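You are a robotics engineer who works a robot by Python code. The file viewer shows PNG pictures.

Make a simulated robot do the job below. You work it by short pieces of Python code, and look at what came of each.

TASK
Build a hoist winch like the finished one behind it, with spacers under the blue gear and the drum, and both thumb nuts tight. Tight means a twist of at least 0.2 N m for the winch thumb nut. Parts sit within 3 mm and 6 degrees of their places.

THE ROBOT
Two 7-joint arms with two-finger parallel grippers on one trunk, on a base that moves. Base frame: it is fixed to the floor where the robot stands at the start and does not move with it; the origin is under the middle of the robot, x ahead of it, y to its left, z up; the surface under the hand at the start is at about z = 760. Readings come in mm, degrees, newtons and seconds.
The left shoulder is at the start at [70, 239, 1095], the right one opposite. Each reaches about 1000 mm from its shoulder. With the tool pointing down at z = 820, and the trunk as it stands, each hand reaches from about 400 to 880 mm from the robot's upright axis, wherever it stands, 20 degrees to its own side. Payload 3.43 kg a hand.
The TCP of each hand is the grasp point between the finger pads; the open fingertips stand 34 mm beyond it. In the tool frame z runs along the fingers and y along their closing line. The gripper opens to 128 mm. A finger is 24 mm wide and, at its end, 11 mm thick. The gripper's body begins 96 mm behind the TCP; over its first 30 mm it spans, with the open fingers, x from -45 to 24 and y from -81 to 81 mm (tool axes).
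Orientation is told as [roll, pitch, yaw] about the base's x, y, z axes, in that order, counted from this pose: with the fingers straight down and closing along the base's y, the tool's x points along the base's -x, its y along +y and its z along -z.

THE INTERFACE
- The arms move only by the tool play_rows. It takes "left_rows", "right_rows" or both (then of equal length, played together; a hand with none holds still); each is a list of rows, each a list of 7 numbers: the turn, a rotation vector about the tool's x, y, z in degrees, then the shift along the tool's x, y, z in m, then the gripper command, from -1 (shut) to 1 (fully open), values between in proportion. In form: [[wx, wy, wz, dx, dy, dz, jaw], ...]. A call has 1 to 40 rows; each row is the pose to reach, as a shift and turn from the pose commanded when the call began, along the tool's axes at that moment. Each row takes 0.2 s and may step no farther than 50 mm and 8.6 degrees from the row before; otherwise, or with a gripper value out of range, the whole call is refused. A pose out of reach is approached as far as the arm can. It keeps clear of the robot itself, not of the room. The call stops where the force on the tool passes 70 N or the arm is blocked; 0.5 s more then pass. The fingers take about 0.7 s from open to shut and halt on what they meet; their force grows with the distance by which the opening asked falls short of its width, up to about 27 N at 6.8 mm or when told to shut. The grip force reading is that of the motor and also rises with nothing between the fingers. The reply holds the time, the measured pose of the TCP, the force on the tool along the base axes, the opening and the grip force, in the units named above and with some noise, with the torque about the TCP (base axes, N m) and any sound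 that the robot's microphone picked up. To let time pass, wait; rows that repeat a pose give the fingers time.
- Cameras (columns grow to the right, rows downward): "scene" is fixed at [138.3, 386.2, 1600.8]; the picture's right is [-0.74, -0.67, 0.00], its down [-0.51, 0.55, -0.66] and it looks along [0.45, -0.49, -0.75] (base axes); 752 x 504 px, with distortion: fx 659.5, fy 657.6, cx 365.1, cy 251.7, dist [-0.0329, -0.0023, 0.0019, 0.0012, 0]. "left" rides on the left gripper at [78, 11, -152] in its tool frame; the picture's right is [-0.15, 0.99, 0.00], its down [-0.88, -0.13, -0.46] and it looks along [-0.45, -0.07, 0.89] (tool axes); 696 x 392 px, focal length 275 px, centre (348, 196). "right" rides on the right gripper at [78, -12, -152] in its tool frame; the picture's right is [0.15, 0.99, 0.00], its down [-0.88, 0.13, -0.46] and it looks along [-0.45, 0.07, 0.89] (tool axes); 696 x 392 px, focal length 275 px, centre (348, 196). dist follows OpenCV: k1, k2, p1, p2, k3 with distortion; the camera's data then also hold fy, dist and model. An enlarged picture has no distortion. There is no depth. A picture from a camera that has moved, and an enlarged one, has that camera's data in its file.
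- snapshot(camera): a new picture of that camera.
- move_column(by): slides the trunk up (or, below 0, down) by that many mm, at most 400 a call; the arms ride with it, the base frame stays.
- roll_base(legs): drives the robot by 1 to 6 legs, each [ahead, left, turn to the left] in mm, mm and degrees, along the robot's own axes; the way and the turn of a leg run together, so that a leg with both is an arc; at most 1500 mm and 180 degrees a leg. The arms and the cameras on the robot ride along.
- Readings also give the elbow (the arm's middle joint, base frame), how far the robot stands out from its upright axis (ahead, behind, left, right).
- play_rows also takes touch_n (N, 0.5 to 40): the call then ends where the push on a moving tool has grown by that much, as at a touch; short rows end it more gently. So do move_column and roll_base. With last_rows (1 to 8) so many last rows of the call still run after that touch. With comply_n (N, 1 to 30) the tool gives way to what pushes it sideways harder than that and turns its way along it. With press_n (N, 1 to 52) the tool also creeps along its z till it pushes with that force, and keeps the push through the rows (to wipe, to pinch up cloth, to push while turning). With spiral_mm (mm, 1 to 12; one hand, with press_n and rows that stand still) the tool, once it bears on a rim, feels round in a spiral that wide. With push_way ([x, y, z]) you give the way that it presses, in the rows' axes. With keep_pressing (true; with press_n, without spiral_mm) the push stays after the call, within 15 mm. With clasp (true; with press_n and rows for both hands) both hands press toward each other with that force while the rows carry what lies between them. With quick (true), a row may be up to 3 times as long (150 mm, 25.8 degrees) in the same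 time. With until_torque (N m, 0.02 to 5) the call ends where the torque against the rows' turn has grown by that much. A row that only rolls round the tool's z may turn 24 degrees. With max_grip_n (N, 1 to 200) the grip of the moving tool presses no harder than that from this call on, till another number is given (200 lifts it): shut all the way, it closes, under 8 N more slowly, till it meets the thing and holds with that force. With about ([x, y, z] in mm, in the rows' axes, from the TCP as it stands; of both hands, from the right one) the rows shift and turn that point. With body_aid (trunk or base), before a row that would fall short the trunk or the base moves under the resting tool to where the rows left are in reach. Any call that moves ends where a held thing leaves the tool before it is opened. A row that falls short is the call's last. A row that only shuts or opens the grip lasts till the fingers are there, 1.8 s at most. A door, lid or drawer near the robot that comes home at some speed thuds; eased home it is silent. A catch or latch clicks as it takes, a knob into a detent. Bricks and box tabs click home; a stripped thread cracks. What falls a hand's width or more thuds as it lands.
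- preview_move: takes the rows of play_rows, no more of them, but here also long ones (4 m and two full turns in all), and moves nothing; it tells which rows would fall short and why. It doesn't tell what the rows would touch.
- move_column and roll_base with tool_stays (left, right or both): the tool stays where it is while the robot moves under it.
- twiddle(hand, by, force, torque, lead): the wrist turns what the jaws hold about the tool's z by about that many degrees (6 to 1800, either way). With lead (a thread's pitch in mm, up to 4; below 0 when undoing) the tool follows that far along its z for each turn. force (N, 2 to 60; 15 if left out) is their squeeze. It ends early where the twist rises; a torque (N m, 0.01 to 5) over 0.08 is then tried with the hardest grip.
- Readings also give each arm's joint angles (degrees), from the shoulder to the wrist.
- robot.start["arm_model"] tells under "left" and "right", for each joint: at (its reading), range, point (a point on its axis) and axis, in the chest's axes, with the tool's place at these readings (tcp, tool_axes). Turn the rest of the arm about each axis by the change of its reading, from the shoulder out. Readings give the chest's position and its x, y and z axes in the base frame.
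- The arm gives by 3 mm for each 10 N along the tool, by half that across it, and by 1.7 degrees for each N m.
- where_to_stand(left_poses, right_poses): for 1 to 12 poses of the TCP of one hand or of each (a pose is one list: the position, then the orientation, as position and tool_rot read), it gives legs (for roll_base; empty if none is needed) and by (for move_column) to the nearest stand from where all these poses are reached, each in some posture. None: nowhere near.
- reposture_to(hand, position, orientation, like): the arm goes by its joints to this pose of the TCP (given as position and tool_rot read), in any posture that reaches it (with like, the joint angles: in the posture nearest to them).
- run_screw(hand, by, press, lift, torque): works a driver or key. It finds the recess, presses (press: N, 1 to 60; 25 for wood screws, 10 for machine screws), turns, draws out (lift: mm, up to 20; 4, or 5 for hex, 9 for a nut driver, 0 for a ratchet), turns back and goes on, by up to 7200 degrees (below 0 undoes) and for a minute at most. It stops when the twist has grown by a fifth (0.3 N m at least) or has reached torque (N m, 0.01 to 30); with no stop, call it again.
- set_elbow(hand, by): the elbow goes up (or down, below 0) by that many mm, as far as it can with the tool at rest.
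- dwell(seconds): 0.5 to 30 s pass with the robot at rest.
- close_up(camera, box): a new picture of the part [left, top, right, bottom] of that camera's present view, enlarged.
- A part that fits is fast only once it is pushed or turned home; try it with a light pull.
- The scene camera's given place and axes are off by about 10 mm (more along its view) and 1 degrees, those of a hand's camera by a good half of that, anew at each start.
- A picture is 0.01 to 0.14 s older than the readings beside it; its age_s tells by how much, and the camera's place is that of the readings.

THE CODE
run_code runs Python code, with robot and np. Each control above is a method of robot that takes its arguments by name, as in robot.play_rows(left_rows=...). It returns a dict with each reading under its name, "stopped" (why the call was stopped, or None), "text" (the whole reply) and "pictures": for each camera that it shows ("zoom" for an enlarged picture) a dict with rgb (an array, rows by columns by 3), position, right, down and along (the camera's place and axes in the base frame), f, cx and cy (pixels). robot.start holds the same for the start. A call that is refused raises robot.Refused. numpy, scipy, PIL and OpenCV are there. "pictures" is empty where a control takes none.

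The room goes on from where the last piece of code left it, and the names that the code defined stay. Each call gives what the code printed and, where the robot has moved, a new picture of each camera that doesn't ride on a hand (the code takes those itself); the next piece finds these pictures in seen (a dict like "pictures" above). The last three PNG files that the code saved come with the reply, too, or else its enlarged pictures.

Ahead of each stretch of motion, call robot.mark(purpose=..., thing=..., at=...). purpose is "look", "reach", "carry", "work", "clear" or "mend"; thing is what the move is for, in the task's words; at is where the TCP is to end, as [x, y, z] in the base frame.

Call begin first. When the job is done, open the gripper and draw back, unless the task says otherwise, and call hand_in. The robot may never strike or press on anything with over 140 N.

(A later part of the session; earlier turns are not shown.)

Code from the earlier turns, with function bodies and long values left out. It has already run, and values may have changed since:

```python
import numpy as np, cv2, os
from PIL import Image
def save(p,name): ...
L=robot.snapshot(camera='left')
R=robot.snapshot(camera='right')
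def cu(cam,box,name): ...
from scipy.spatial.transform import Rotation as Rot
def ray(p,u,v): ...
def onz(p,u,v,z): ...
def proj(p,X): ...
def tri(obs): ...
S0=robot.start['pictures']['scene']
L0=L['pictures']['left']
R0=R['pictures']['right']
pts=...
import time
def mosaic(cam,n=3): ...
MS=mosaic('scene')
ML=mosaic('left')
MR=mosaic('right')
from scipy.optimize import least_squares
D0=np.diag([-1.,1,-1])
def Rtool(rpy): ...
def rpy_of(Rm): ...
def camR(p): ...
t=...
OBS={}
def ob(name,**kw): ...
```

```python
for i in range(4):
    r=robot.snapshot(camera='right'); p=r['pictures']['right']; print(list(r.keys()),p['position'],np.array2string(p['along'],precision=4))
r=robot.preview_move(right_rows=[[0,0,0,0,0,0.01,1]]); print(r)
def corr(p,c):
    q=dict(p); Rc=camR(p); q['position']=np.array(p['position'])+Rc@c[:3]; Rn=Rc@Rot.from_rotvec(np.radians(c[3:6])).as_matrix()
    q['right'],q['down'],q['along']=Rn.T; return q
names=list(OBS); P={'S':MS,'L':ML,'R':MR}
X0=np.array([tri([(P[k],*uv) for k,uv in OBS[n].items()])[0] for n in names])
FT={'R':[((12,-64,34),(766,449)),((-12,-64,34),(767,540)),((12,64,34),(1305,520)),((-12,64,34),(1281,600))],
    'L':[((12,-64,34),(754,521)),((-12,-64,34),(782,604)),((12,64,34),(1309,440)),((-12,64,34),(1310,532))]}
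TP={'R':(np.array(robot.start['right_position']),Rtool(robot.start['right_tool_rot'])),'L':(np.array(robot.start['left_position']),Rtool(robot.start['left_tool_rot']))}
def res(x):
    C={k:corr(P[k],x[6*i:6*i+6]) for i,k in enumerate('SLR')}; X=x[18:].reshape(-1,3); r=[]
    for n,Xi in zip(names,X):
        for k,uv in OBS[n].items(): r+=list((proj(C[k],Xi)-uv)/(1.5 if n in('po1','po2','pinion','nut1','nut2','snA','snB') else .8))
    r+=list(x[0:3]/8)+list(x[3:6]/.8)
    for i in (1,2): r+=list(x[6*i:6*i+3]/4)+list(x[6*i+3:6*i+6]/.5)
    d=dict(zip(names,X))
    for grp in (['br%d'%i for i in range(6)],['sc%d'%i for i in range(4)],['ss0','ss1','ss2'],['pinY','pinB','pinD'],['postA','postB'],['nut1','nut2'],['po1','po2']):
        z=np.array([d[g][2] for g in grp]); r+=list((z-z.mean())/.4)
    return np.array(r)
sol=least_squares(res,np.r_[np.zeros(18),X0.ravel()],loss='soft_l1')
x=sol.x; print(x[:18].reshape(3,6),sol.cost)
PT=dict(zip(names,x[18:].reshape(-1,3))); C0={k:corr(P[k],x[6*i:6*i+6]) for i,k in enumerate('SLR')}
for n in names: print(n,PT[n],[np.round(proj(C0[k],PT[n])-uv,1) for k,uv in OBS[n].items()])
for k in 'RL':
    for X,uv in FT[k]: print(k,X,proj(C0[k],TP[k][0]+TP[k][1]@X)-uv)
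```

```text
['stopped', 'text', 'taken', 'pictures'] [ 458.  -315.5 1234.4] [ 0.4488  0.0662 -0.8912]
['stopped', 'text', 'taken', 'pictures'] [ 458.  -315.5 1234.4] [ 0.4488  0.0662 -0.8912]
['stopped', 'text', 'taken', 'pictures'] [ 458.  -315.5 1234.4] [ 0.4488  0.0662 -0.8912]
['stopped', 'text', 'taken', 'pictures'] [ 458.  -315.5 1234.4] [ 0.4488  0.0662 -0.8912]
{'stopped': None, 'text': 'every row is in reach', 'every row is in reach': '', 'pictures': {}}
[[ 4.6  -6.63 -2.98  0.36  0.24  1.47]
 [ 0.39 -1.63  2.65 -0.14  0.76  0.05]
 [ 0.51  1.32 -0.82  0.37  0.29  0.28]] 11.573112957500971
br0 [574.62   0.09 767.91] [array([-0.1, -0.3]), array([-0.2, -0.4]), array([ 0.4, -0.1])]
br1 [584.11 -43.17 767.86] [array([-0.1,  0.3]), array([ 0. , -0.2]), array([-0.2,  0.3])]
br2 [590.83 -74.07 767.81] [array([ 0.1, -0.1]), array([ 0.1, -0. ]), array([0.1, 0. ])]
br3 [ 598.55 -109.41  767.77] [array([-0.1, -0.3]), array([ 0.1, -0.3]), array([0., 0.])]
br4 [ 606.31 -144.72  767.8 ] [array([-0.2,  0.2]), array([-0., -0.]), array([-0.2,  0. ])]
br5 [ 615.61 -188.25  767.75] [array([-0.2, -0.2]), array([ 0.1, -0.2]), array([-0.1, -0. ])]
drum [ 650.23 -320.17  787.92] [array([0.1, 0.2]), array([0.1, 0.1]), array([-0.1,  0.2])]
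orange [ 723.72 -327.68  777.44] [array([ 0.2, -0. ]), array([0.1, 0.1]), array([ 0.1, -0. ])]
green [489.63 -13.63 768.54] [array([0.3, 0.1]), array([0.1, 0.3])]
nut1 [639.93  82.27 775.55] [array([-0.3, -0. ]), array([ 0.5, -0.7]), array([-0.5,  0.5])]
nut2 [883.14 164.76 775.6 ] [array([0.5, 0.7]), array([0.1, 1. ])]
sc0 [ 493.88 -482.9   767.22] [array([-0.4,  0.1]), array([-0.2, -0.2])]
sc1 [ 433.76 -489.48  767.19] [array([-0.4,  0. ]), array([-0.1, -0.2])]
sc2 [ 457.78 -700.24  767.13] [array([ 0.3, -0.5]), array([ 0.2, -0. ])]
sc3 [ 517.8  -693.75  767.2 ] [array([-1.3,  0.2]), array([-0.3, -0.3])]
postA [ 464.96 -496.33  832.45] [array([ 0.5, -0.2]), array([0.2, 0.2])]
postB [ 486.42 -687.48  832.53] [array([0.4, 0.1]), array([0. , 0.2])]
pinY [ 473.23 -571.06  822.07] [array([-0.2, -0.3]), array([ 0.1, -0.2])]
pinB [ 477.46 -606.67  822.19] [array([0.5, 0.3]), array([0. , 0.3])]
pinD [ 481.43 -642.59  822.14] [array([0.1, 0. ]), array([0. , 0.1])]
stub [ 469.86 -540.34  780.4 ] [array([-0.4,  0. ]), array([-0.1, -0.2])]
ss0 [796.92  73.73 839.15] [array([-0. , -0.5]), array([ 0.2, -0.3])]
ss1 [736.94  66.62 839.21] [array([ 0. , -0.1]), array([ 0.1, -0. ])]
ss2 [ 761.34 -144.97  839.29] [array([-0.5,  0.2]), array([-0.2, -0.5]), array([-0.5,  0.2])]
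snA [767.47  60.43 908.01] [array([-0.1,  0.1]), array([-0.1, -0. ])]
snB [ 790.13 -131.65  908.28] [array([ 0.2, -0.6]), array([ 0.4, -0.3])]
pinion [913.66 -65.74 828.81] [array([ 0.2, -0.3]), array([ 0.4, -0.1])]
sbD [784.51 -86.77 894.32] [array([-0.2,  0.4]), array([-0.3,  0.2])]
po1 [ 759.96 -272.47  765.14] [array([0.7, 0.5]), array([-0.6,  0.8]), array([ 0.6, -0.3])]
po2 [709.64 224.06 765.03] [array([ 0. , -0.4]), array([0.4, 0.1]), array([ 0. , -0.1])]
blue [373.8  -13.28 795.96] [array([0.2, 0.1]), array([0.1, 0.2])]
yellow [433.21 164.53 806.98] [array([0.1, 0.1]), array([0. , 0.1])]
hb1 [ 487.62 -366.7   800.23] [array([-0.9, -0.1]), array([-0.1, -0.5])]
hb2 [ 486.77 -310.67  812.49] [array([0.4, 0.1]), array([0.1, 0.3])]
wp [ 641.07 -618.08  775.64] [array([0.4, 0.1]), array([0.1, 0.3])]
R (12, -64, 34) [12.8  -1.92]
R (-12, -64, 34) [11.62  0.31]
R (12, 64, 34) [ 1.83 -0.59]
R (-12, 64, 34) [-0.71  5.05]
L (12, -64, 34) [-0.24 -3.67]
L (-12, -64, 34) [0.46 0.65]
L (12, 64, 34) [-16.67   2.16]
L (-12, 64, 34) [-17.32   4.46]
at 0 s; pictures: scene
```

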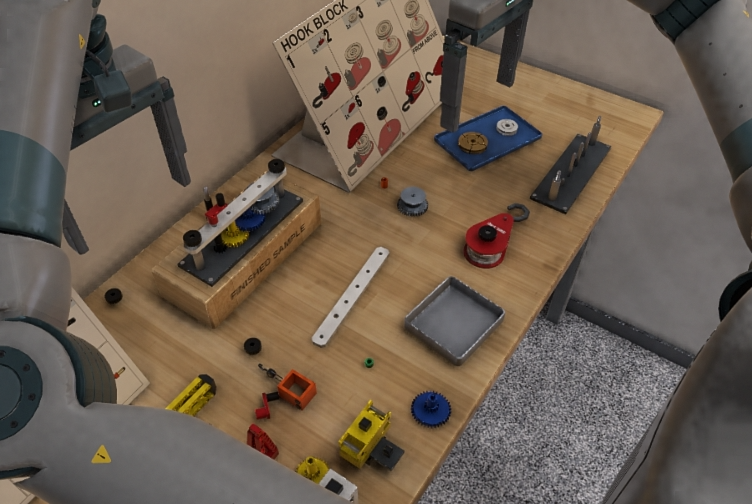

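```python
CS,CL,CR=C0['S'],C0['L'],C0['R']
zt=760.5
print('front edge',[onz(CS,*u,zt) for u in [(1997,330),(1640,880),(1245,1500)]])
print('right edge',[onz(CS,*u,zt) for u in [(1997,330),(1570,185),(1385,125)]])
print('back edge',[onz(CS,*u,zt) for u in [(250,895),(560,640),(905,360)]],[onz(CL,*u,zt) for u in [(720,738),(1220,622)]])
print('baseboard',[onz(CS,*u,0) for u in [(1700,930),(2050,1140)]])
print('leg',onz(CS,1675,975,0),onz(CS,1642,962,0))
print('poster1 top',tri([(CS,819,124),(CL,187,1060)]), 'poster2 top', onz(CL,1293,836,1050))
print('block top',tri([(CS,620,908),(CL,922,385)]),tri([(CS,457,806),(CL,978,585)]),tri([(CS,955,590),(CL,465,520)]))
P_=lambda x,y,z,r=0,p=0,w=0:[x,y,z,r,p,w]
for nm,ps in {'near':[P_(490,-14,796),P_(724,-328,796),P_(486,-687,860),P_(433,165,820),P_(374,-13,810),P_(640,82,796),P_(538,140,796)],
  'pinion':[P_(914,-66,830)],'nut2':[P_(883,165,796)],
  'all':[P_(490,-14,796),P_(724,-328,796),P_(486,-687,860),P_(433,165,820),P_(374,-13,810),P_(640,82,796),P_(914,-66,830),P_(883,165,796)]}.items():
    print(nm,robot.where_to_stand(right_poses=ps)['text'])
print(robot.where_to_stand(left_poses=[P_(883,165,796)])['text'])
print(robot.where_to_stand(left_poses=[P_(914,-66,830)])['text'])
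a=cu('left',[235,210,275,250],'z1.png'); b=cu('left',[285,0,340,35],'z2.png'); c=cu('right',[570,130,620,175],'z3.png')
```

```text
front edge [array([ 425.14, -891.33,  760.5 ]), array([ 359.95, -302.55,  760.5 ]), array([312.63, 100.97, 760.5 ])]
right edge [array([ 425.14, -891.33,  760.5 ]), array([ 752.32, -856.88,  760.5 ]), array([ 911.24, -836.44,  760.5 ])]
back edge [array([926.09, 195.43, 760.5 ]), array([953.01, -38.8 , 760.5 ]), array([ 988.57, -371.73,  760.5 ])] [array([ 962.78, -118.8 ,  760.5 ]), array([917.29, 261.89, 760.5 ])]
baseboard [array([ 481.55, -899.76,    0.  ]), array([ 116.79, -896.02,    0.  ])]
leg [ 472.35 -835.11    0.  ] [ 505.09 -827.73    0.  ]
poster1 top (array([ 914.85, -260.08, 1025.45]), [3.5, 3.5]) poster2 top [ 834.72  233.34 1050.  ]
block top (array([704.44, 101.16, 843.39]), [1.0, 1.0]) (array([827.42, 108.55, 833.04]), [0.1, 0.1]) (array([ 746.81, -176.4 ,  827.33]), [1.7, 1.7])
near legs: [[75.0, 0.0, 0.0]]
by: 0.0
pinion legs: [[150.0, -75.0, 0.0], [0.0, 0.0, 30.0]]
by: 0.0
nut2 legs: [[75.0, 0.0, 0.0], [0.0, 0.0, 60.0]]
by: 0.0
all legs: [[225.0, -150.0, 0.0], [0.0, 0.0, 60.0]]
by: 200.0
legs: [[225.0, -150.0, 0.0]]
by: 0.0
legs: [[300.0, -150.0, 0.0]]
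by: 0.0
at 0 s; pictures: scene, z1.png, z2.png, z3.png
```

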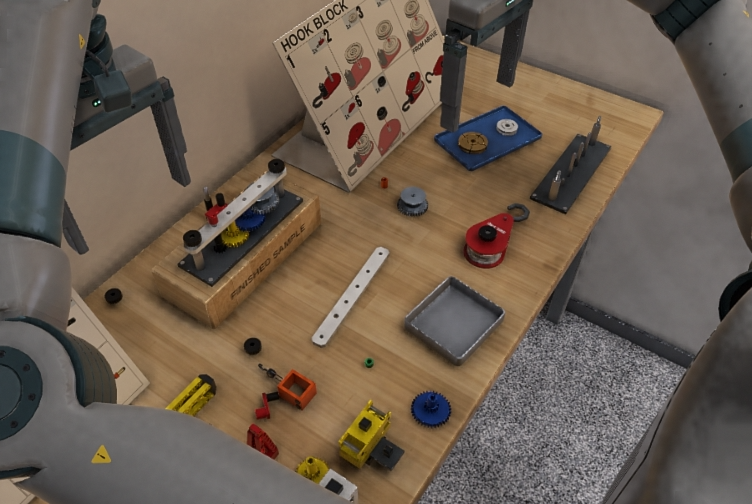

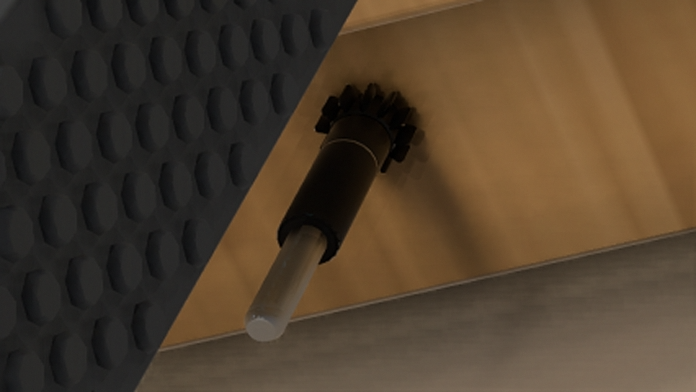

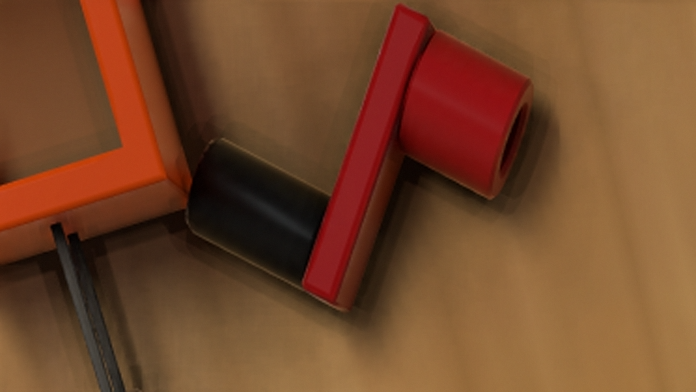

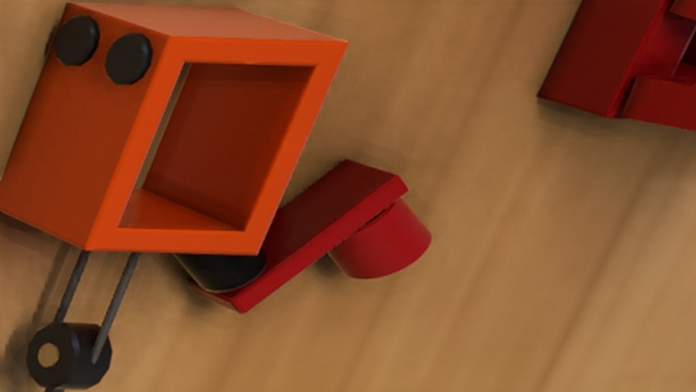

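```python
for u in [(1260,1508),(1500,1508),(1812,1508),(1930,1310),(2065,1110),(2170,970)]:
    print(u,[onz(CS,*u,z)[:2].round() for z in (1200,1095,900,760,400,200,0)])
AM=robot.start['arm_model']
def fk(h,q,all=False):
    m=AM[h]; T=np.eye(4); pts=[]
    for i in range(7):
        a=np.array(m['axis'][i]);a/=np.linalg.norm(a); p=np.array(m['point'][i]); pts.append(T[:3,:3]@p+T[:3,3])
        Rm=Rot.from_rotvec(a*np.radians(q[i]-m['at'][i])).as_matrix(); Ti=np.eye(4);Ti[:3,:3]=Rm;Ti[:3,3]=p-Rm@p; T=T@Ti
    t=T[:3,:3]@m['tcp']+T[:3,3]; Rm=T[:3,:3]@np.array(m['tool_axes']).T
    return (t,Rm,np.array(pts)) if all else (t,Rm)
print(fk('right',AM['right']['at'],True))
for nm,p in {'green':P_(490,-14,796),'orange':P_(724,-328,796),'postB':P_(486,-687,860),'yellow':P_(433,165,820),'blue':P_(374,-13,810),'nut1':P_(640,82,796),'crank':P_(538,140,796),
 'pin15':P_(914,-66,830,0,-15,10),'pin25':P_(914,-66,830,0,-25,10),'nut25':P_(883,165,796,0,-25,35)}.items():
    print(nm,robot.where_to_stand(right_poses=[p])['text'].replace('\n',' '))
a=cu('scene',[55,20,200,200],'z1.png'); b=cu('scene',[420,0,550,140],'z2.png'); c=cu('scene',[520,280,752,504],'z3.png')
```

```text
(1260, 1508) [array([218., 246.]), array([239., 211.]), array([278., 146.]), array([306.,  99.]), array([377., -20.]), array([417., -87.]), array([ 457., -153.])]
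(1500, 1508) [array([181., 213.]), array([192., 170.]), array([213.,  90.]), array([228.,  32.]), array([ 267., -116.]), array([ 289., -198.]), array([ 310., -280.])]
(1812, 1508) [array([133., 172.]), array([131., 118.]), array([129.,  17.]), array([128., -55.]), array([ 124., -240.]), array([ 122., -342.]), array([ 120., -445.])]
(1930, 1310) [array([134., 115.]), array([133.,  47.]), array([132., -81.]), array([ 131., -172.]), array([ 128., -407.]), array([ 126., -537.]), array([ 125., -667.])]
(2065, 1110) [array([133.,  47.]), array([131., -39.]), array([ 129., -199.]), array([ 128., -313.]), array([ 124., -608.]), array([ 122., -772.]), array([ 120., -936.])]
(2170, 970) [array([129.,  -9.]), array([ 128., -109.]), array([ 124., -295.]), array([ 121., -429.]), array([ 115., -773.]), array([ 111., -965.]), array([  108., -1156.])]
(array([ 526. , -301.9,   -7.8]), array([[-1.  , -0.  ,  0.01],
       [-0.  ,  1.  , -0.  ],
       [-0.01, -0.  , -1.  ]]), array([[  65.1, -162.5,    0.8],
       [  65.1, -238.6,    0.8],
       [ 145. , -337.7,   18.4],
       [ 352.2, -549.4,   75.2],
       [ 424.4, -482.8,  130.1],
       [ 524.1, -301.6,  228.2],
       [ 524.5, -301.7,  173.2]]))
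green legs: [] by: 0.0
orange legs: [[75.0, 0.0, 0.0]] by: 0.0
postB legs: [] by: 0.0
yellow legs: [] by: 0.0
blue legs: [] by: 0.0
nut1 legs: [[75.0, 0.0, 0.0]] by: 0.0
crank legs: [] by: 0.0
pin15 legs: [[150.0, -75.0, 0.0], [0.0, 0.0, 15.0]] by: 0.0
pin25 legs: [[225.0, -150.0, 0.0]] by: 0.0
nut25 legs: [[75.0, 0.0, 0.0], [0.0, 0.0, 30.0]] by: 0.0
at 0 s; pictures: scene, z1.png, z2.png, z3.png
```

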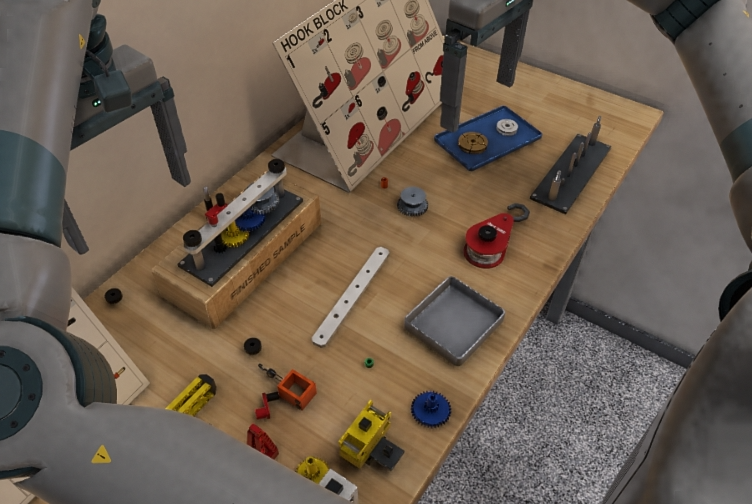

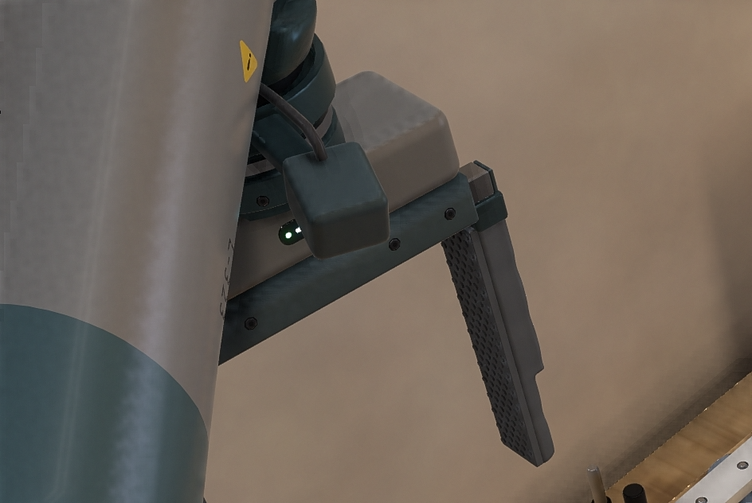

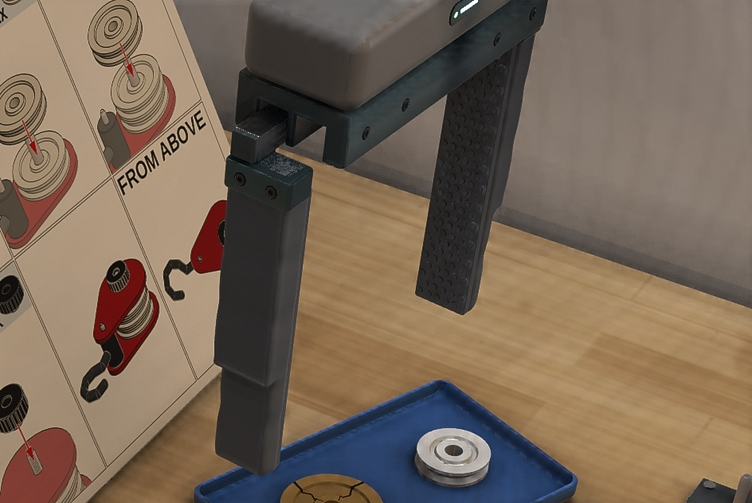

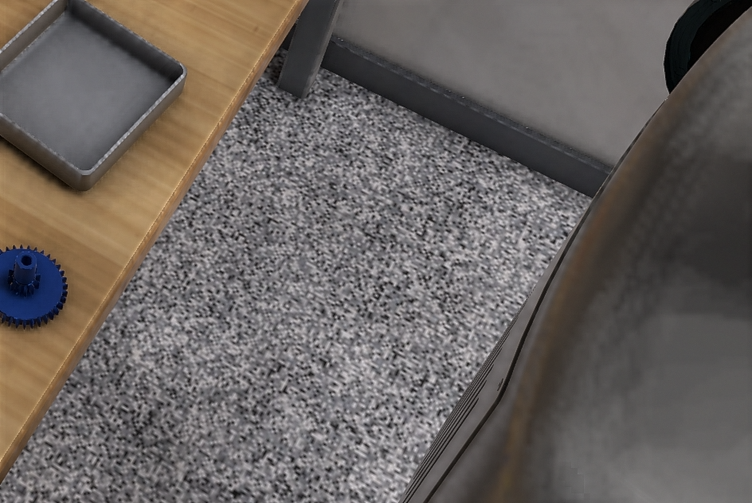

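```python
from scipy.spatial.transform import Slerp
ST={'r':robot.start}
LOG=[]
def upd(r,show=True):
    if 'right_position' in r: ST['r']=r
    if show: brief(r)
    return r
def brief(r):
    print('t',r['time'],'stop:',r['stopped'],'| pos',r['right_position'],'rot',r['right_tool_rot'],'| F',r['right_ft_force'],'T',r['right_ft_torque'],'| w',r['right_grip_width'],'gf',r['right_gripper_force'],'| q',r['right_joint angles'],'elbow',r['right_elbow'],'chest',r['chest position'])
    std=set(robot.start.keys())
    for k in r:
        if k not in std: print('   ',k,':',r[k])
def cur():
    r=ST['r']; return np.array(r['right_position'],float),Rtool(r['right_tool_rot'])
def RT(yaw,tilt=0,roll=0):  # tilt>0: fingers point away from the camera side
    return Rtool([roll,-tilt,yaw])
def J(w): return float(np.clip(w/64-1,-1,1))
JAW={'v':1.0}
def path(wps,v=44,wv=7.5,blend=40,acc=14,start=None,vend=None):
    """wps: list of (pos,R,jaw[,vmax]); returns list of (pos,R,jaw) on a rounded, eased path"""
    p0,R0=cur() if start is None else start
    Ps=[p0]+[np.array(w[0],float) for w in wps]; Rs=[R0]+[w[1] for w in wps]; Js=[JAW['v']]+[w[2] for w in wps]
    Vs=[w[3] if len(w)>3 else v for w in wps]
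    seg=[max(np.linalg.norm(Ps[i+1]-Ps[i]),np.degrees(Rot.from_matrix(Rs[i].T@Rs[i+1]).magnitude())*v/wv,1e-3) for i in range(len(wps))]
    s=np.r_[0,np.cumsum(seg)]; sl=Slerp(s,Rot.from_matrix(np.array(Rs))); Pa=np.array(Ps)
    lin=lambda u:np.array([np.interp(u,s,Pa[:,k]) for k in range(3)])
    bl=[0]+[min(blend,seg[i-1]*.5,seg[i]*.5) for i in range(1,len(wps))]+[0]
    def at(u):
        u=min(max(u,0),s[-1])
        for i in range(1,len(wps)):
            b=bl[i]
            if abs(u-s[i])<b:
                t=(u-s[i]+b)/(2*b); p=(1-t)**2*lin(s[i]-b)+2*t*(1-t)*Pa[i]+t*t*lin(s[i]+b)
                ra=(sl(s[i]).inv()*sl(s[i]-b)).as_rotvec(); rb=(sl(s[i]).inv()*sl(min(s[i]+b,s[-1]))).as_rotvec()
                return p,(sl(s[i])*Rot.from_rotvec((1-t)**2*ra+t*t*rb)).as_matrix(),float(np.interp(u,s,Js))
        return lin(u),sl(u).as_matrix(),float(np.interp(u,s,Js))
    g=np.linspace(0,s[-1],600); ds=g[1]; vm=np.array([Vs[min(np.searchsorted(s,u,side='right')-1,len(Vs)-1)] for u in g],float)
    vm[0]=2;vm[-1]=vend or 1.5
    for i in range(1,600): vm[i]=min(vm[i],np.sqrt(vm[i-1]**2+2*acc*ds))
    for i in range(598,-1,-1): vm[i]=min(vm[i],np.sqrt(vm[i+1]**2+2*acc*.7*ds))
    T=np.r_[0,np.cumsum(ds/((vm[1:]+vm[:-1])/2))]; n=max(1,int(np.ceil(T[-1])))
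    return [at(np.interp(T[-1]*(k+1)/n,T,g)) for k in range(n)]
def torows(poses,start=None):
    p0,R0=cur() if start is None else start
    return [[*map(float,np.degrees(Rot.from_matrix(R0.T@Rm).as_rotvec())),*map(float,R0.T@(p-p0)/1000),float(j)] for p,Rm,j in poses]
def prev(poses): return robot.preview_move(right_rows=torows(poses))['text']
def play(poses,**kw):
    assert len(poses)<=40,len(poses)
    r=robot.play_rows(right_rows=torows(poses),**kw); JAW['v']=poses[-1][2]; LOG.append((poses,kw,{k:v for k,v in r.items() if k!='pictures'})); return upd(r)
def go(wps,pk={},**kw):
    ps=path(wps,**pk); t=prev(ps)
    if 'every row is in reach' not in t: raise RuntimeError(t)
    return play(ps,**kw)
YAW=6.4
for nm,seq in {'green':[((490,-14,850),YAW),((490,-14,796),YAW),((490,-14,900),YAW),((477,-607,900),YAW),((477,-607,800),YAW)],
  'orange':[((477,-607,900),YAW),((724,-328,900),YAW),((724,-328,796),YAW),((724,-328,900),YAW),((481,-643,900),YAW),((481,-643,800),YAW)],
  'yellow':[((481,-643,900),YAW),((433,165,900),YAW),((433,165,820),YAW),((433,165,920),YAW),((473,-571,920),YAW)],
  'blue':[((473,-571,900),YAW),((374,-13,900),YAW),((374,-13,810),YAW),((374,-13,920),YAW),((473,-607,920),YAW)]}.items():
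    print(nm,prev([(np.array(p,float),RT(y),0) for p,y in seq]))
# poster tops from their square edges
def on_plane(p,u,v,P0,n):
    o,d=ray(p,u,v); return o+d*((np.array(P0)-o)@n)/(d@n)
b2=onz(CL,1912,129,765)-PT['po2']; b2/=np.linalg.norm(b2); print('poster2 dir',b2,'top',on_plane(CL,1293,836,PT['po2'],b2),'foot back',onz(CL,1195,607,762))
b1=onz(CR,680,672,765)-PT['po1']; b1/=np.linalg.norm(b1); print('poster1 dir',b1,'top',on_plane(CS,819,124,PT['po1'],b1),on_plane(CL,275,848,PT['po1'],b1))
```

```text
green every row is in reach
orange every row is in reach
yellow every row is in reach
blue every row is in reach
poster2 dir [-0.11  0.99 -0.  ] top [ 863.53  241.09 1021.68] foot back [901.7  244.81 762.  ]
poster1 dir [ 0.11 -0.99 -0.  ] top [ 907.79 -255.75 1026.39] [ 868.56 -260.18  945.95]
at 0 s; pictures: scene
```

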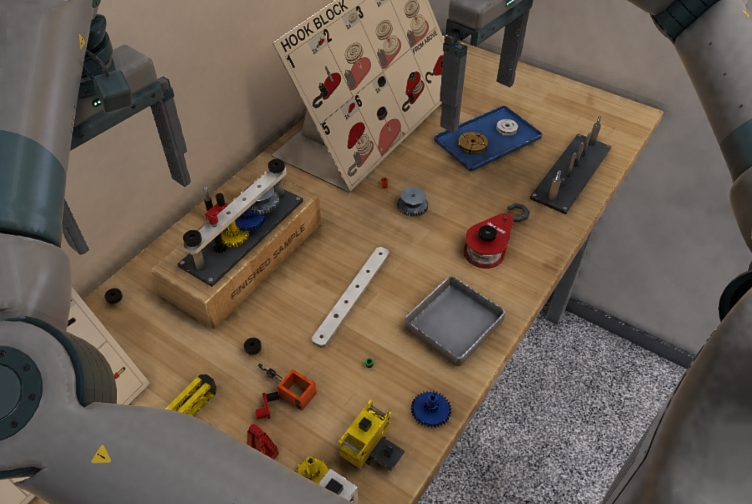

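```python
g=PT['green']
robot.mark(purpose='reach',thing='green spacer',at=[g[0],g[1],796])
r=go([((g[0],g[1],905),RT(YAW),J(32)),((g[0],g[1],835),RT(YAW),J(32))],pk=dict(blend=70))
PICS={}
def shot(name,n=3):
    m=mosaic('right',n); m['tool']=cur(); m['w']=ST['r']['right_grip_width']; PICS[name]=m; save(m,name+'.png'); return m
m=shot('h1')
Image.fromarray(m['rgb']).resize((1392,784),Image.LANCZOS).save('v.png')
```

```text
t 3.8 stop: None | pos [486.2, -13.9, 836.9] rot [-0.1, -0.4, 6.4] | F [-0.2, 0.0, 0.4] T [-0.02, -0.02, 0.0] | w 32.2 gf 0.1 | q [92.4, 19.3, -95.1, 115.8, 89.5, -85.3, 89.9] elbow [485.6, -350.3, 1102.2] chest [5.9, 0.2, 1090.5]
    right joints allow a turn about the tool's z of : [80.0, -260.0]
at 4 s; pictures: scene, v.png
```

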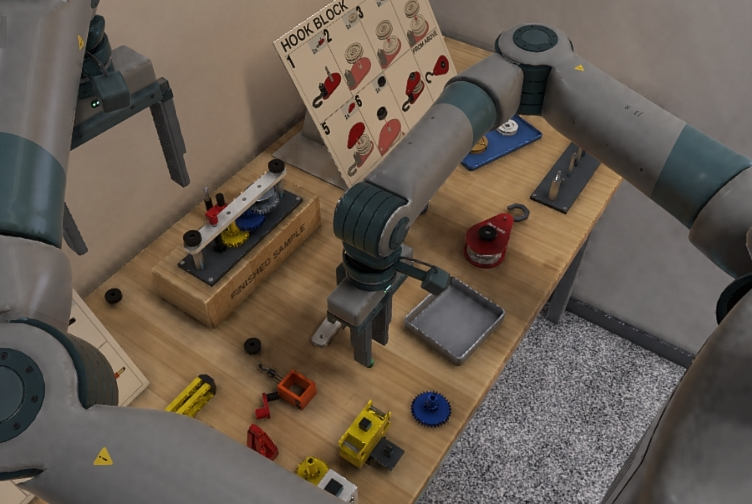

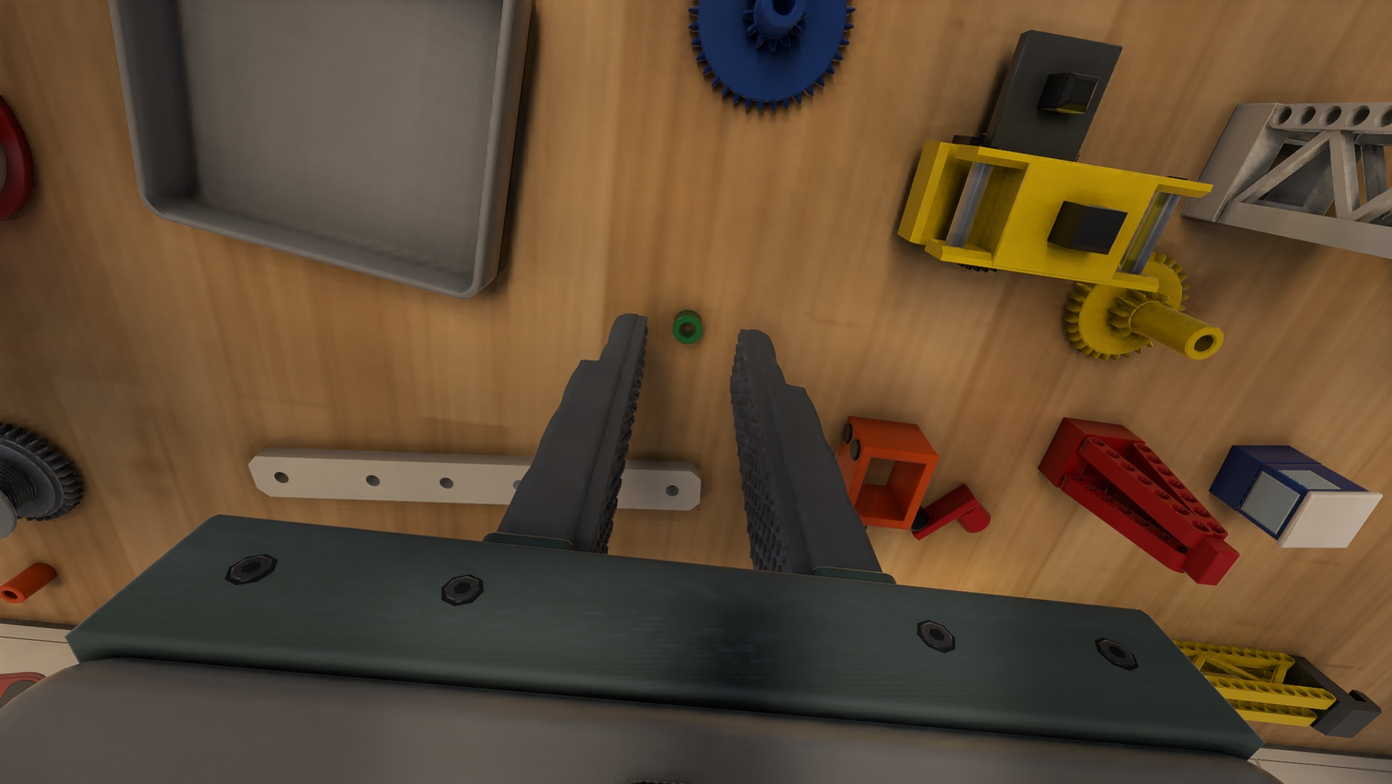

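```python
from PIL import ImageDraw
PICS['S']=MS;PICS['L']=ML;PICS['R']=MR
CC={'scene':x[0:6].copy(),'left':x[6:12].copy(),'right':x[12:18].copy()}; DP={}
def cp(name):
    p=PICS[name] if isinstance(name,str) else name
    q=corr(p,CC[p['cam']])
    return corr(q,DP[name]) if isinstance(name,str) and name in DP else q
def crops(pn,items,half=40,sc=4,cols=4,fn='v.png',gam=0.7):
    p=cp(pn); tiles=[]; out={}
    for it in items:
        nm,uv=(it,proj(p,PT[it])) if isinstance(it,str) else (it[0],np.array(it[1],float) if len(it[1])==2 else proj(p,it[1]))
        c=np.round(uv).astype(int); N=2*half*sc
        M=np.array([[sc,0,N/2-sc*c[0]],[0,sc,N/2-sc*c[1]]],float)
        a=cv2.warpAffine(p['rgb'],M,(N,N),flags=cv2.INTER_CUBIC); a=(255*(a/255.)**gam).astype(np.uint8)
        im=Image.fromarray(a); d=ImageDraw.Draw(im); q=(uv-c)*sc+N/2
        for dx,dy in((1,0),(-1,0),(0,1),(0,-1)): d.line([q[0]+dx*2,q[1]+dy*2,q[0]+dx*7,q[1]+dy*7],fill=(255,0,255))
        d.text((3,3),'%s %d,%d'%(nm,c[0],c[1]),fill=(0,255,255)); tiles.append(im); out[nm]=c
    rows=(len(tiles)+cols-1)//cols; sheet=Image.new('RGB',(N*min(cols,len(tiles)),N*rows))
    for i,t in enumerate(tiles): sheet.paste(t,((i%cols)*N,(i//cols)*N))
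    sheet.save(fn)
    CR_[pn]=dict(c=out,order=list(out),N=N,sc=sc,cols=cols)
CR_={}
def click(pn,**kw):
    s=CR_[pn]
    for nm,(u,v) in kw.items():
        i=s['order'].index(nm); uv=s['c'][nm]+(np.array([u-(i%s['cols'])*s['N'],v-(i//s['cols'])*s['N']])-s['N']/2)/s['sc']
        OBS.setdefault(nm,{})[pn]=tuple(uv)
for nm in ('R','h1'):
    p=PICS[nm]; t,Rt=p['tool'] if 'tool' in p else TP['R']
    print(Rt.T@(p['position']-t),np.array2string((Rt.T@camR(p)).T.ravel(),precision=4))
crops('h1',['green','br0','br2','br3','br4','br5','blue','yellow','orange',('f1',(965,474)),('f2',(1113,497))])
```

```text
[  78.25  -12.44 -152.96] [ 0.1469  0.9891 -0.     -0.8807  0.1308 -0.4551 -0.4502  0.067   0.8904]
[  77.75  -13.06 -152.92] [ 0.1478  0.9889  0.0017 -0.8802  0.1324 -0.4558 -0.451   0.0658  0.8901]
at 4 s; pictures: v.png
```

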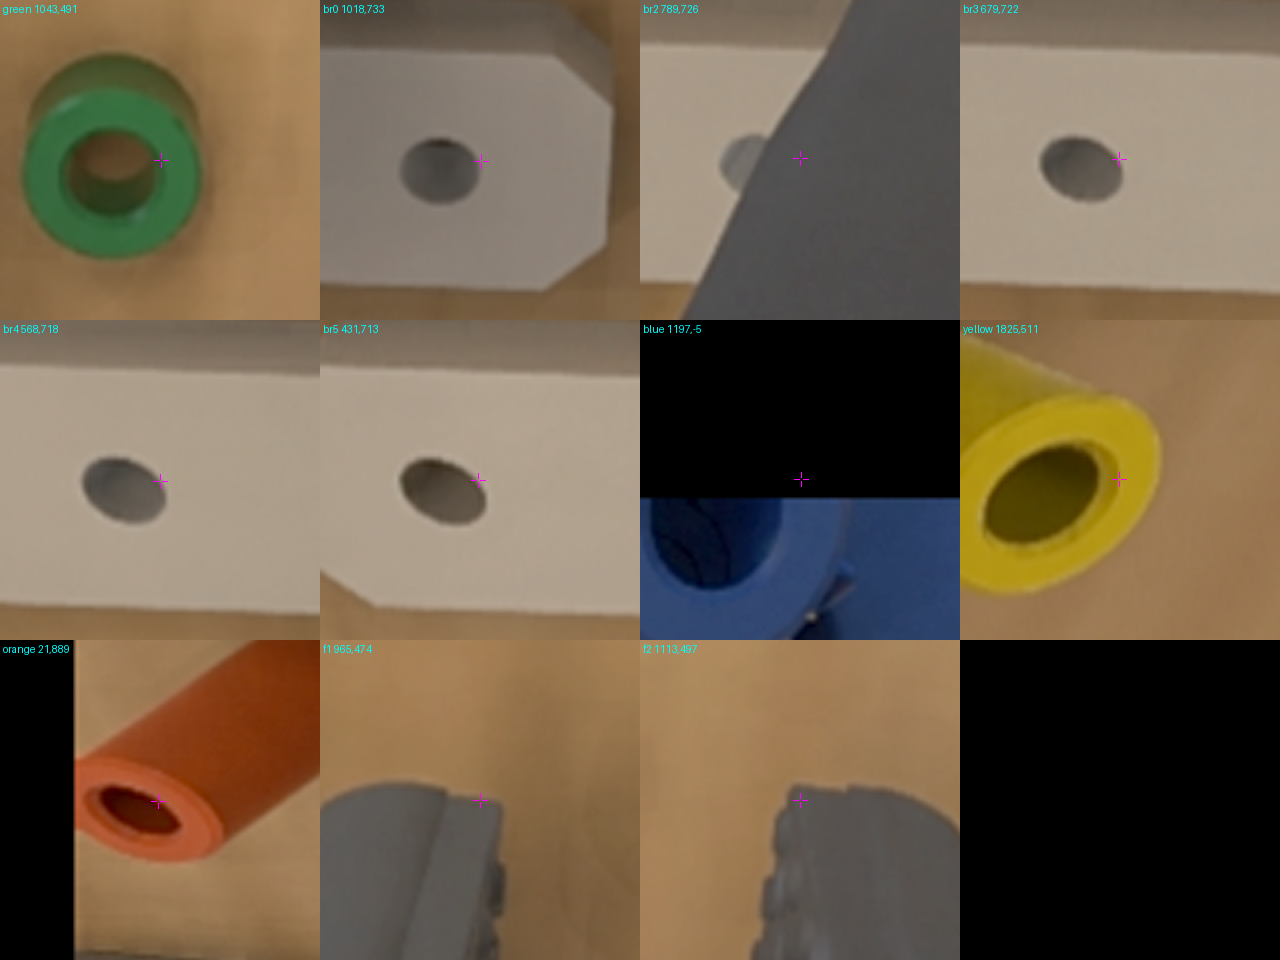

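```python
click('h1',green=(112,172.5),br0=(440,171),br3=(1081.5,169),br4=(124,490),br5=(443.5,491),yellow=(1047,494),orange=(141,810))
MN_t=np.array([77.9,-12.6,-153.0]); _r=np.array([0.1465,0.9892,0]);_a=np.array([-0.4515,0.0665,0.8898]);_r/=np.linalg.norm(_r);_a-=_r*(_a@_r);_a/=np.linalg.norm(_a); MN_R=np.array([_r,np.cross(_a,_r),_a]).T
def toolpose(p):
    Rp=camR(p)@MN_R.T; Rp=Rot.from_matrix(Rp).as_matrix(); tp=np.array(p['position'])-Rp@MN_t
    t,Rt=p['tool']; return (t+tp)/2, Rot.from_matrix(np.array([Rp,Rt])).mean().as_matrix()
MR['tool']=TP['R']; MR['w']=128.2
HE=np.zeros(6); DP={}
def camfrom(p,t,Rt,he):
    Rm=MN_R@Rot.from_rotvec(np.radians(he[3:])).as_matrix(); q=dict(p); q['position']=t+Rt@(MN_t+he[:3]); q['right'],q['down'],q['along']=(Rt@Rm).T; return q
def tpose(name,d=None):
    p=PICS[name]
    if 'tp' not in p: p['tp']=toolpose(p)
    t,Rt=p['tp']; d=DP.get(name,np.zeros(6)) if d is None else d
    return t+d[:3],Rot.from_rotvec(np.radians(d[3:])).as_matrix()@Rt
def cp(name):
    p=PICS[name]
    if p['cam']=='right': return camfrom(p,*tpose(name),HE)
    return corr(p,CC[p['cam']])
def toolcam(p): return camfrom(p,np.zeros(3),np.eye(3),HE)
FING=[(128.2,-1,(766,449)),(128.2,1,(1305,520)),(32.2,-1,(970,474.7)),(32.2,1,(1110.5,493.5))]
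FP=np.array([11.5,.8,34.])
GROUPS=[['br%d'%i for i in range(6)],['sc%d'%i for i in range(4)],['ss0','ss1','ss2'],['pinY','pinB','pinD'],['postA','postB'],['nut1','nut2'],['po1','po2']]
ZP={}
LOOSE={'po1','po2','pinion','nut1','nut2','snA','snB'}
def projm(c,X):
    Y=(X-c['position'])@camR(c); return Y[:,:2]/Y[:,2:]*c['f']+[c['cx'],c['cy']]
def ba(verbose=True):
    global HE,FP
    ns=[n for n in OBS if len(OBS[n])>=2 or n in ZP]
    for n in ns:
        if n not in PT: PT[n]=tri([(cp(k),*uv) for k,uv in OBS[n].items()])[0] if len(OBS[n])>1 else onz(cp(list(OBS[n])[0]),*list(OBS[n].values())[0],ZP[n][0])
    ps=sorted({k for n in ns for k in OBS[n]}); rp=[k for k in ps if PICS[k]['cam']=='right']
    idx={k:[i for i,n in enumerate(ns) if k in OBS[n]] for k in ps}; uv={k:np.array([OBS[ns[i]][k] for i in idx[k]]) for k in ps}
    sg={k:np.array([1.5 if ns[i] in LOOSE else .7 for i in idx[k]])[:,None] for k in ps}
    o=21+6*len(rp)
    def res(x):
        he=x[12:18]; fp=x[18:21]; X=x[o:].reshape(-1,3); r=[]
        for k in ps:
            p=PICS[k]
            if k in rp: i=rp.index(k); c=camfrom(p,*tpose(k,x[21+6*i:27+6*i]),he)
            else: c=corr(p,x[0:6] if p['cam']=='scene' else x[6:12])
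            r.append(((projm(c,X[idx[k]])-uv[k])/sg[k]).ravel())
        r+=[x[0:3]/8,x[3:6]/.8,x[6:9]/4,x[9:12]/.5,he[:3]/4,he[3:]/.5,(fp-[11.5,.8,34])/[.7,1,.7]]
        r.append((x[21:o].reshape(-1,6)/[.2,.2,.2,.06,.06,.06]).ravel())
        c=camfrom(MR,np.zeros(3),np.eye(3),he)
        r.append(((projm(c,np.array([[fp[0],s*(w/2+fp[1]),fp[2]] for w,s,_ in FING]))-[u for _,_,u in FING])/1.0).ravel())
        d=dict(zip(ns,X))
        for grp in GROUPS:
            z=np.array([d[g][2] for g in grp if g in d])
            if len(z)>1: r.append((z-z.mean())/.25)
        r.append(np.array([(d[n][2]-z)/s for n,(z,s) in ZP.items() if n in d]))
        return np.concatenate(r)
    x0=np.r_[CC['scene'],CC['left'],HE,FP,np.concatenate([DP.get(k,np.zeros(6)) for k in rp]),np.concatenate([PT[n] for n in ns])]
    s=least_squares(res,x0,loss='soft_l1',x_scale='jac',max_nfev=40); x=s.x
    CC['scene']=x[:6];CC['left']=x[6:12];HE=x[12:18];FP=x[18:21]
    for i,k in enumerate(rp): DP[k]=x[21+6*i:27+6*i]
    PT.update(zip(ns,x[o:].reshape(-1,3)))
    cov=np.linalg.pinv(s.jac.T@s.jac); sd=np.sqrt(np.diag(cov))
    if verbose:
        print('cost',round(s.cost,1),'HE',HE,'sd',sd[12:18],'FP',FP)
        for k in rp: print(' ',k,DP[k])
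        for n in ns:
            for k,u in OBS[n].items():
                e=proj(cp(k),PT[n])-u
                if np.linalg.norm(e)>1.5: print('  res',n,k,e)
    return dict(zip(ns,sd[o:].reshape(-1,3)))
SD=ba()
for n in ['green','br0','br5','orange','drum','yellow','blue','pinB','pinD','pinY','sc0']: print(n,PT[n],SD[n])
t,Rt=tpose('h1'); print('green in tool',Rt.T@(PT['green']-t))
```

```text
cost 18.2 HE [-0.49  3.83 -0.56  0.41 -0.05  0.34] sd [0.93 0.43 1.17 0.2  0.11 0.14] FP [11.45  0.86 33.92]
  R [-0.01 -0.06 -0.05 -0.01  0.02  0.02]
  h1 [ 0.01  0.06  0.06  0.01 -0.01 -0.01]
  res po1 R [-1.64  0.25]
  res po2 R [1.49 0.27]
green [490.64 -14.66 768.9 ] [0.88 0.36 1.34]
br0 [575.18  -1.27 768.44] [0.91 0.49 1.29]
br5 [ 615.55 -188.83  768.52] [1.11 0.58 1.29]
orange [ 722.86 -327.69  778.49] [1.44 0.86 1.45]
drum [ 649.65 -320.01  789.06] [1.35 0.7  1.42]
yellow [435.3  162.84 806.26] [0.91 0.58 1.27]
blue [375.51 -13.98 796.34] [0.84 0.6  1.37]
pinB [ 476.56 -604.31  824.82] [1.82 1.27 1.95]
pinD [ 480.41 -640.19  824.8 ] [1.9  1.41 1.95]
pinY [ 472.45 -568.69  824.76] [1.73 1.14 1.94]
sc0 [ 493.29 -481.36  769.72] [1.7  0.73 1.72]
green in tool [-3.8  -0.82 68.02]
at 4 s; pictures: none, as the robot has not moved
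```

```python
g=PT['green']
r=go([((g[0],g[1],815),RT(YAW),J(26)),((g[0],g[1],796.5),RT(YAW),J(22))],pk=dict(v=16,acc=8))
def shotz(name,c=(348,170),n=4):
    W,H=696/n,392/n
    z=robot.close_up(camera='right',box=[c[0]-W/2,c[1]-H/2,c[0]+W/2,c[1]+H/2])['pictures']['zoom']; z=dict(z); z['cam']='right'; z['tool']=cur(); z['w']=ST['r']['right_grip_width']; PICS[name]=z; return z
def overlay(p,circles=(),pts=(),fn='v.png',sc=2,gam=.75):
    a=(255*(cv2.resize(p['rgb'],None,fx=sc,fy=sc,interpolation=cv2.INTER_CUBIC)/255.)**gam).astype(np.uint8); im=Image.fromarray(a); d=ImageDraw.Draw(im)
    S_=lambda X:(proj(p,X)+.5)*sc-.5
    for cc in circles:
        c,rad=cc[0],cc[1]; Rm=cc[2] if len(cc)>2 else np.eye(3)
        for th in np.linspace(0,2*np.pi,max(16,int(rad*4)),endpoint=False):
            q=S_(np.array(c)+rad*(Rm[:,0]*np.cos(th)+Rm[:,1]*np.sin(th))); d.ellipse([q[0]-1,q[1]-1,q[0]+1,q[1]+1],fill=(255,0,255))
    for X in pts:
        q=S_(X); d.line([q[0]-5,q[1],q[0]+5,q[1]],fill=(0,255,255)); d.line([q[0],q[1]-5,q[0],q[1]+5],fill=(0,255,255))
    im.save(fn)
shotz('h2',n=6); t,Rt=tpose('h2'); print(t,Rt.T@(g-t))
overlay(cp('h2'),[(g,6),(g-[0,0,8],6)],[g])
```

```text
t 5.3 stop: None | pos [493.3, -13.9, 795.7] rot [-0.2, 0.4, 6.5] | F [0.1, -0.9, -0.6] T [0.01, 0.01, -0.02] | w 22.4 gf 0.2 | q [88.6, 19.2, -97.4, 113.7, 85.7, -83.5, 88.2] elbow [486.7, -350.6, 1075.0] chest [5.9, 0.2, 1090.5]
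    right joints allow a turn about the tool's z of : [80.0, -260.0]
[492.73 -14.37 795.25] [ 1.9   0.01 26.36]
at 5 s; pictures: scene, v.png
```

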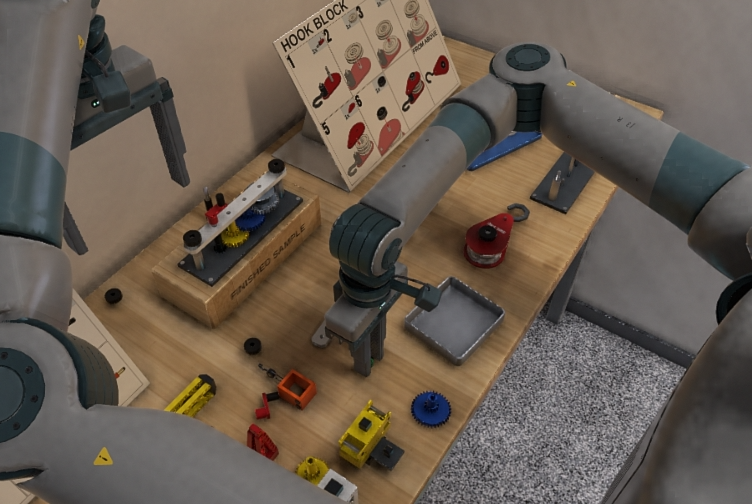

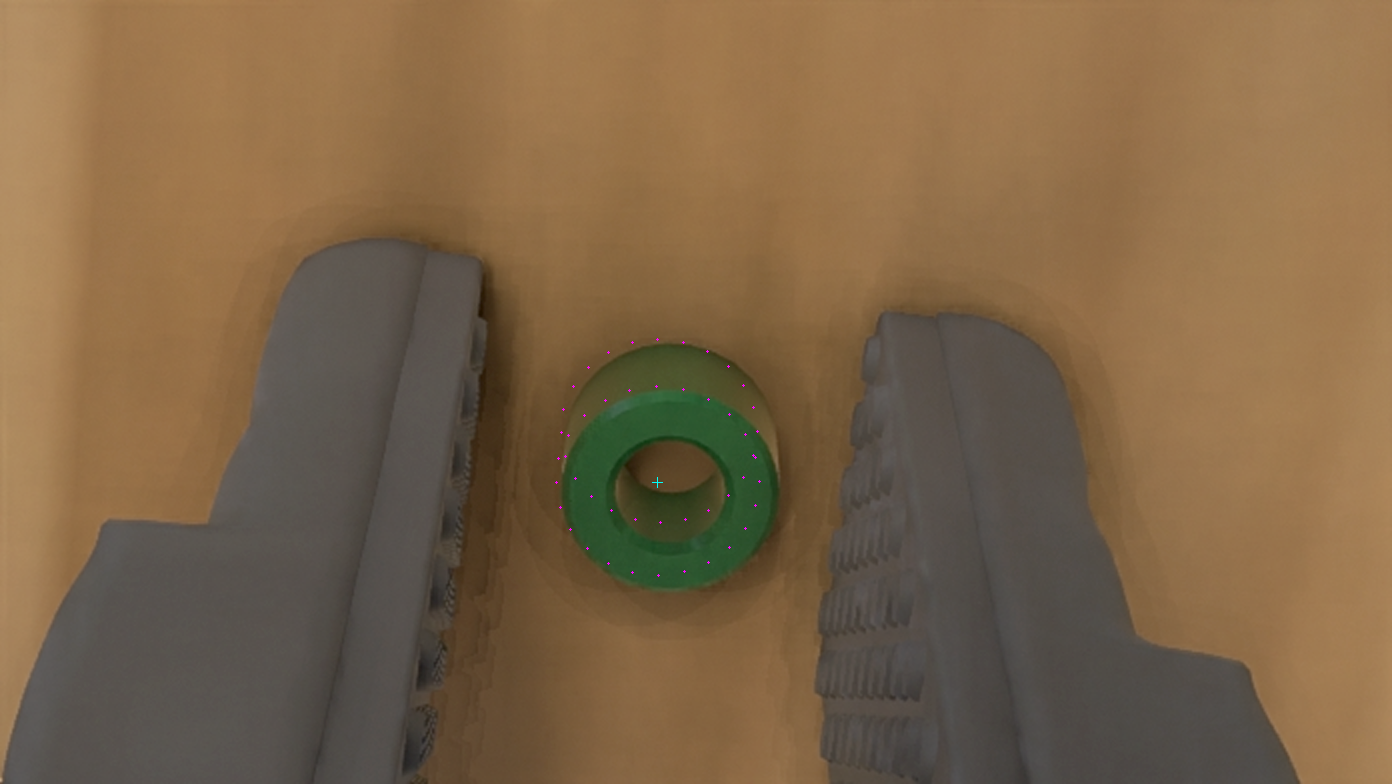

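```python
OBS['green']['h2']=((671+.5)/2-.5,(494+.5)/2-.5)
# track the commanded pose
p,Rm=np.array(robot.start['right_position'],float),Rtool(robot.start['right_tool_rot'])
meas=[(p,Rm),(np.array(LOG[0][2]['right_position']),Rtool(LOG[0][2]['right_tool_rot']))]
for (poses,kw,r_),(pm,Rmm) in zip(LOG,meas):
    dp=Rmm.T@(poses[-1][0]-pm); dR=Rmm.T@poses[-1][1]; p=p+Rm@dp; Rm=Rm@dR
CMD={'p':p,'R':Rm}; print(p,rpy_of(Rm))
def cmd(): return CMD['p'].copy(),CMD['R'].copy()
_path=path
def path(wps,start=None,**k): return _path(wps,start=start or cmd(),**k)
def prev(poses): return robot.preview_move(right_rows=torows(poses,cmd()))['text']
def play(poses,**kw):
    assert len(poses)<=40,len(poses)
    r=robot.play_rows(right_rows=torows(poses,cmd()),**kw); JAW['v']=poses[-1][2]; LOG.append((poses,kw,{k:v for k,v in r.items() if k!='pictures'})); upd(r)
    if r['stopped'] or 'press_n' in kw or 'comply_n' in kw: CMD['p'],CMD['R']=cur()
    else: CMD['p'],CMD['R']=np.array(poses[-1][0],float),poses[-1][1]; print('   err',cur()[0]-CMD['p'],np.degrees(Rot.from_matrix(cur()[1]@CMD['R'].T).as_rotvec()))
    return r
def grip(j=-1,**kw): return play([(*cmd(),j)],**kw)
robot.mark(purpose='reach',thing='green spacer',at=list(map(float,g[:2]))+[796])
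r=grip()
shotz('h3',n=6); overlay(cp('h3'),fn='v0.png')
B=PT['pinB']
robot.mark(purpose='carry',thing='green spacer',at=[B[0],B[1],802])
p,_=cmd()
r=go([((p[0],p[1],895),RT(YAW),-1),((B[0]+1.3,B[1],895),RT(YAW),-1),((B[0]+1.3,B[1],888),RT(YAW),-1)],pk=dict(blend=60))
m=shot('h4'); Image.fromarray(m['rgb']).resize((1392,784),Image.LANCZOS).save('v.png')
```

```text
[493.79 -14.35 794.57] [0.1 0.4 6.4]
t 6.3 stop: None | pos [492.8, -14.2, 795.4] rot [-0.2, 0.5, 6.5] | F [0.1, 0.6, 2.2] T [-0.01, -0.03, 0.0] | w 12.0 gf 26.9 | q [88.5, 19.2, -97.4, 113.5, 85.8, -83.5, 88.1] elbow [485.5, -350.3, 1074.3] chest [5.8, 0.2, 1090.5]
    left_mean force : [-0.1, 0.17, -0.07]
    right_mean force : [0.15, -0.07, 0.3]
    right joints allow a turn about the tool's z of : [80.0, -260.0]
   err [-0.99  0.15  0.83] [-0.31  0.07  0.1 ]
t 11.4 stop: None | pos [477.6, -603.5, 888.2] rot [-0.1, 0.0, 6.5] | F [0.5, -0.5, -0.5] T [0.01, -0.02, -0.05] | w 12.0 gf 27.2 | q [98.6, 84.7, -93.2, 100.4, 91.5, -95.0, 9.3] elbow [138.2, -662.7, 1096.7] chest [4.6, -0.3, 1087.3]
    right joints allow a turn about the tool's z of : [160.0, -180.0]
   err [-0.26  0.81  0.2 ] [-0.1  -0.01  0.1 ]
at 11 s; pictures: scene, v0.png, v.png
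```

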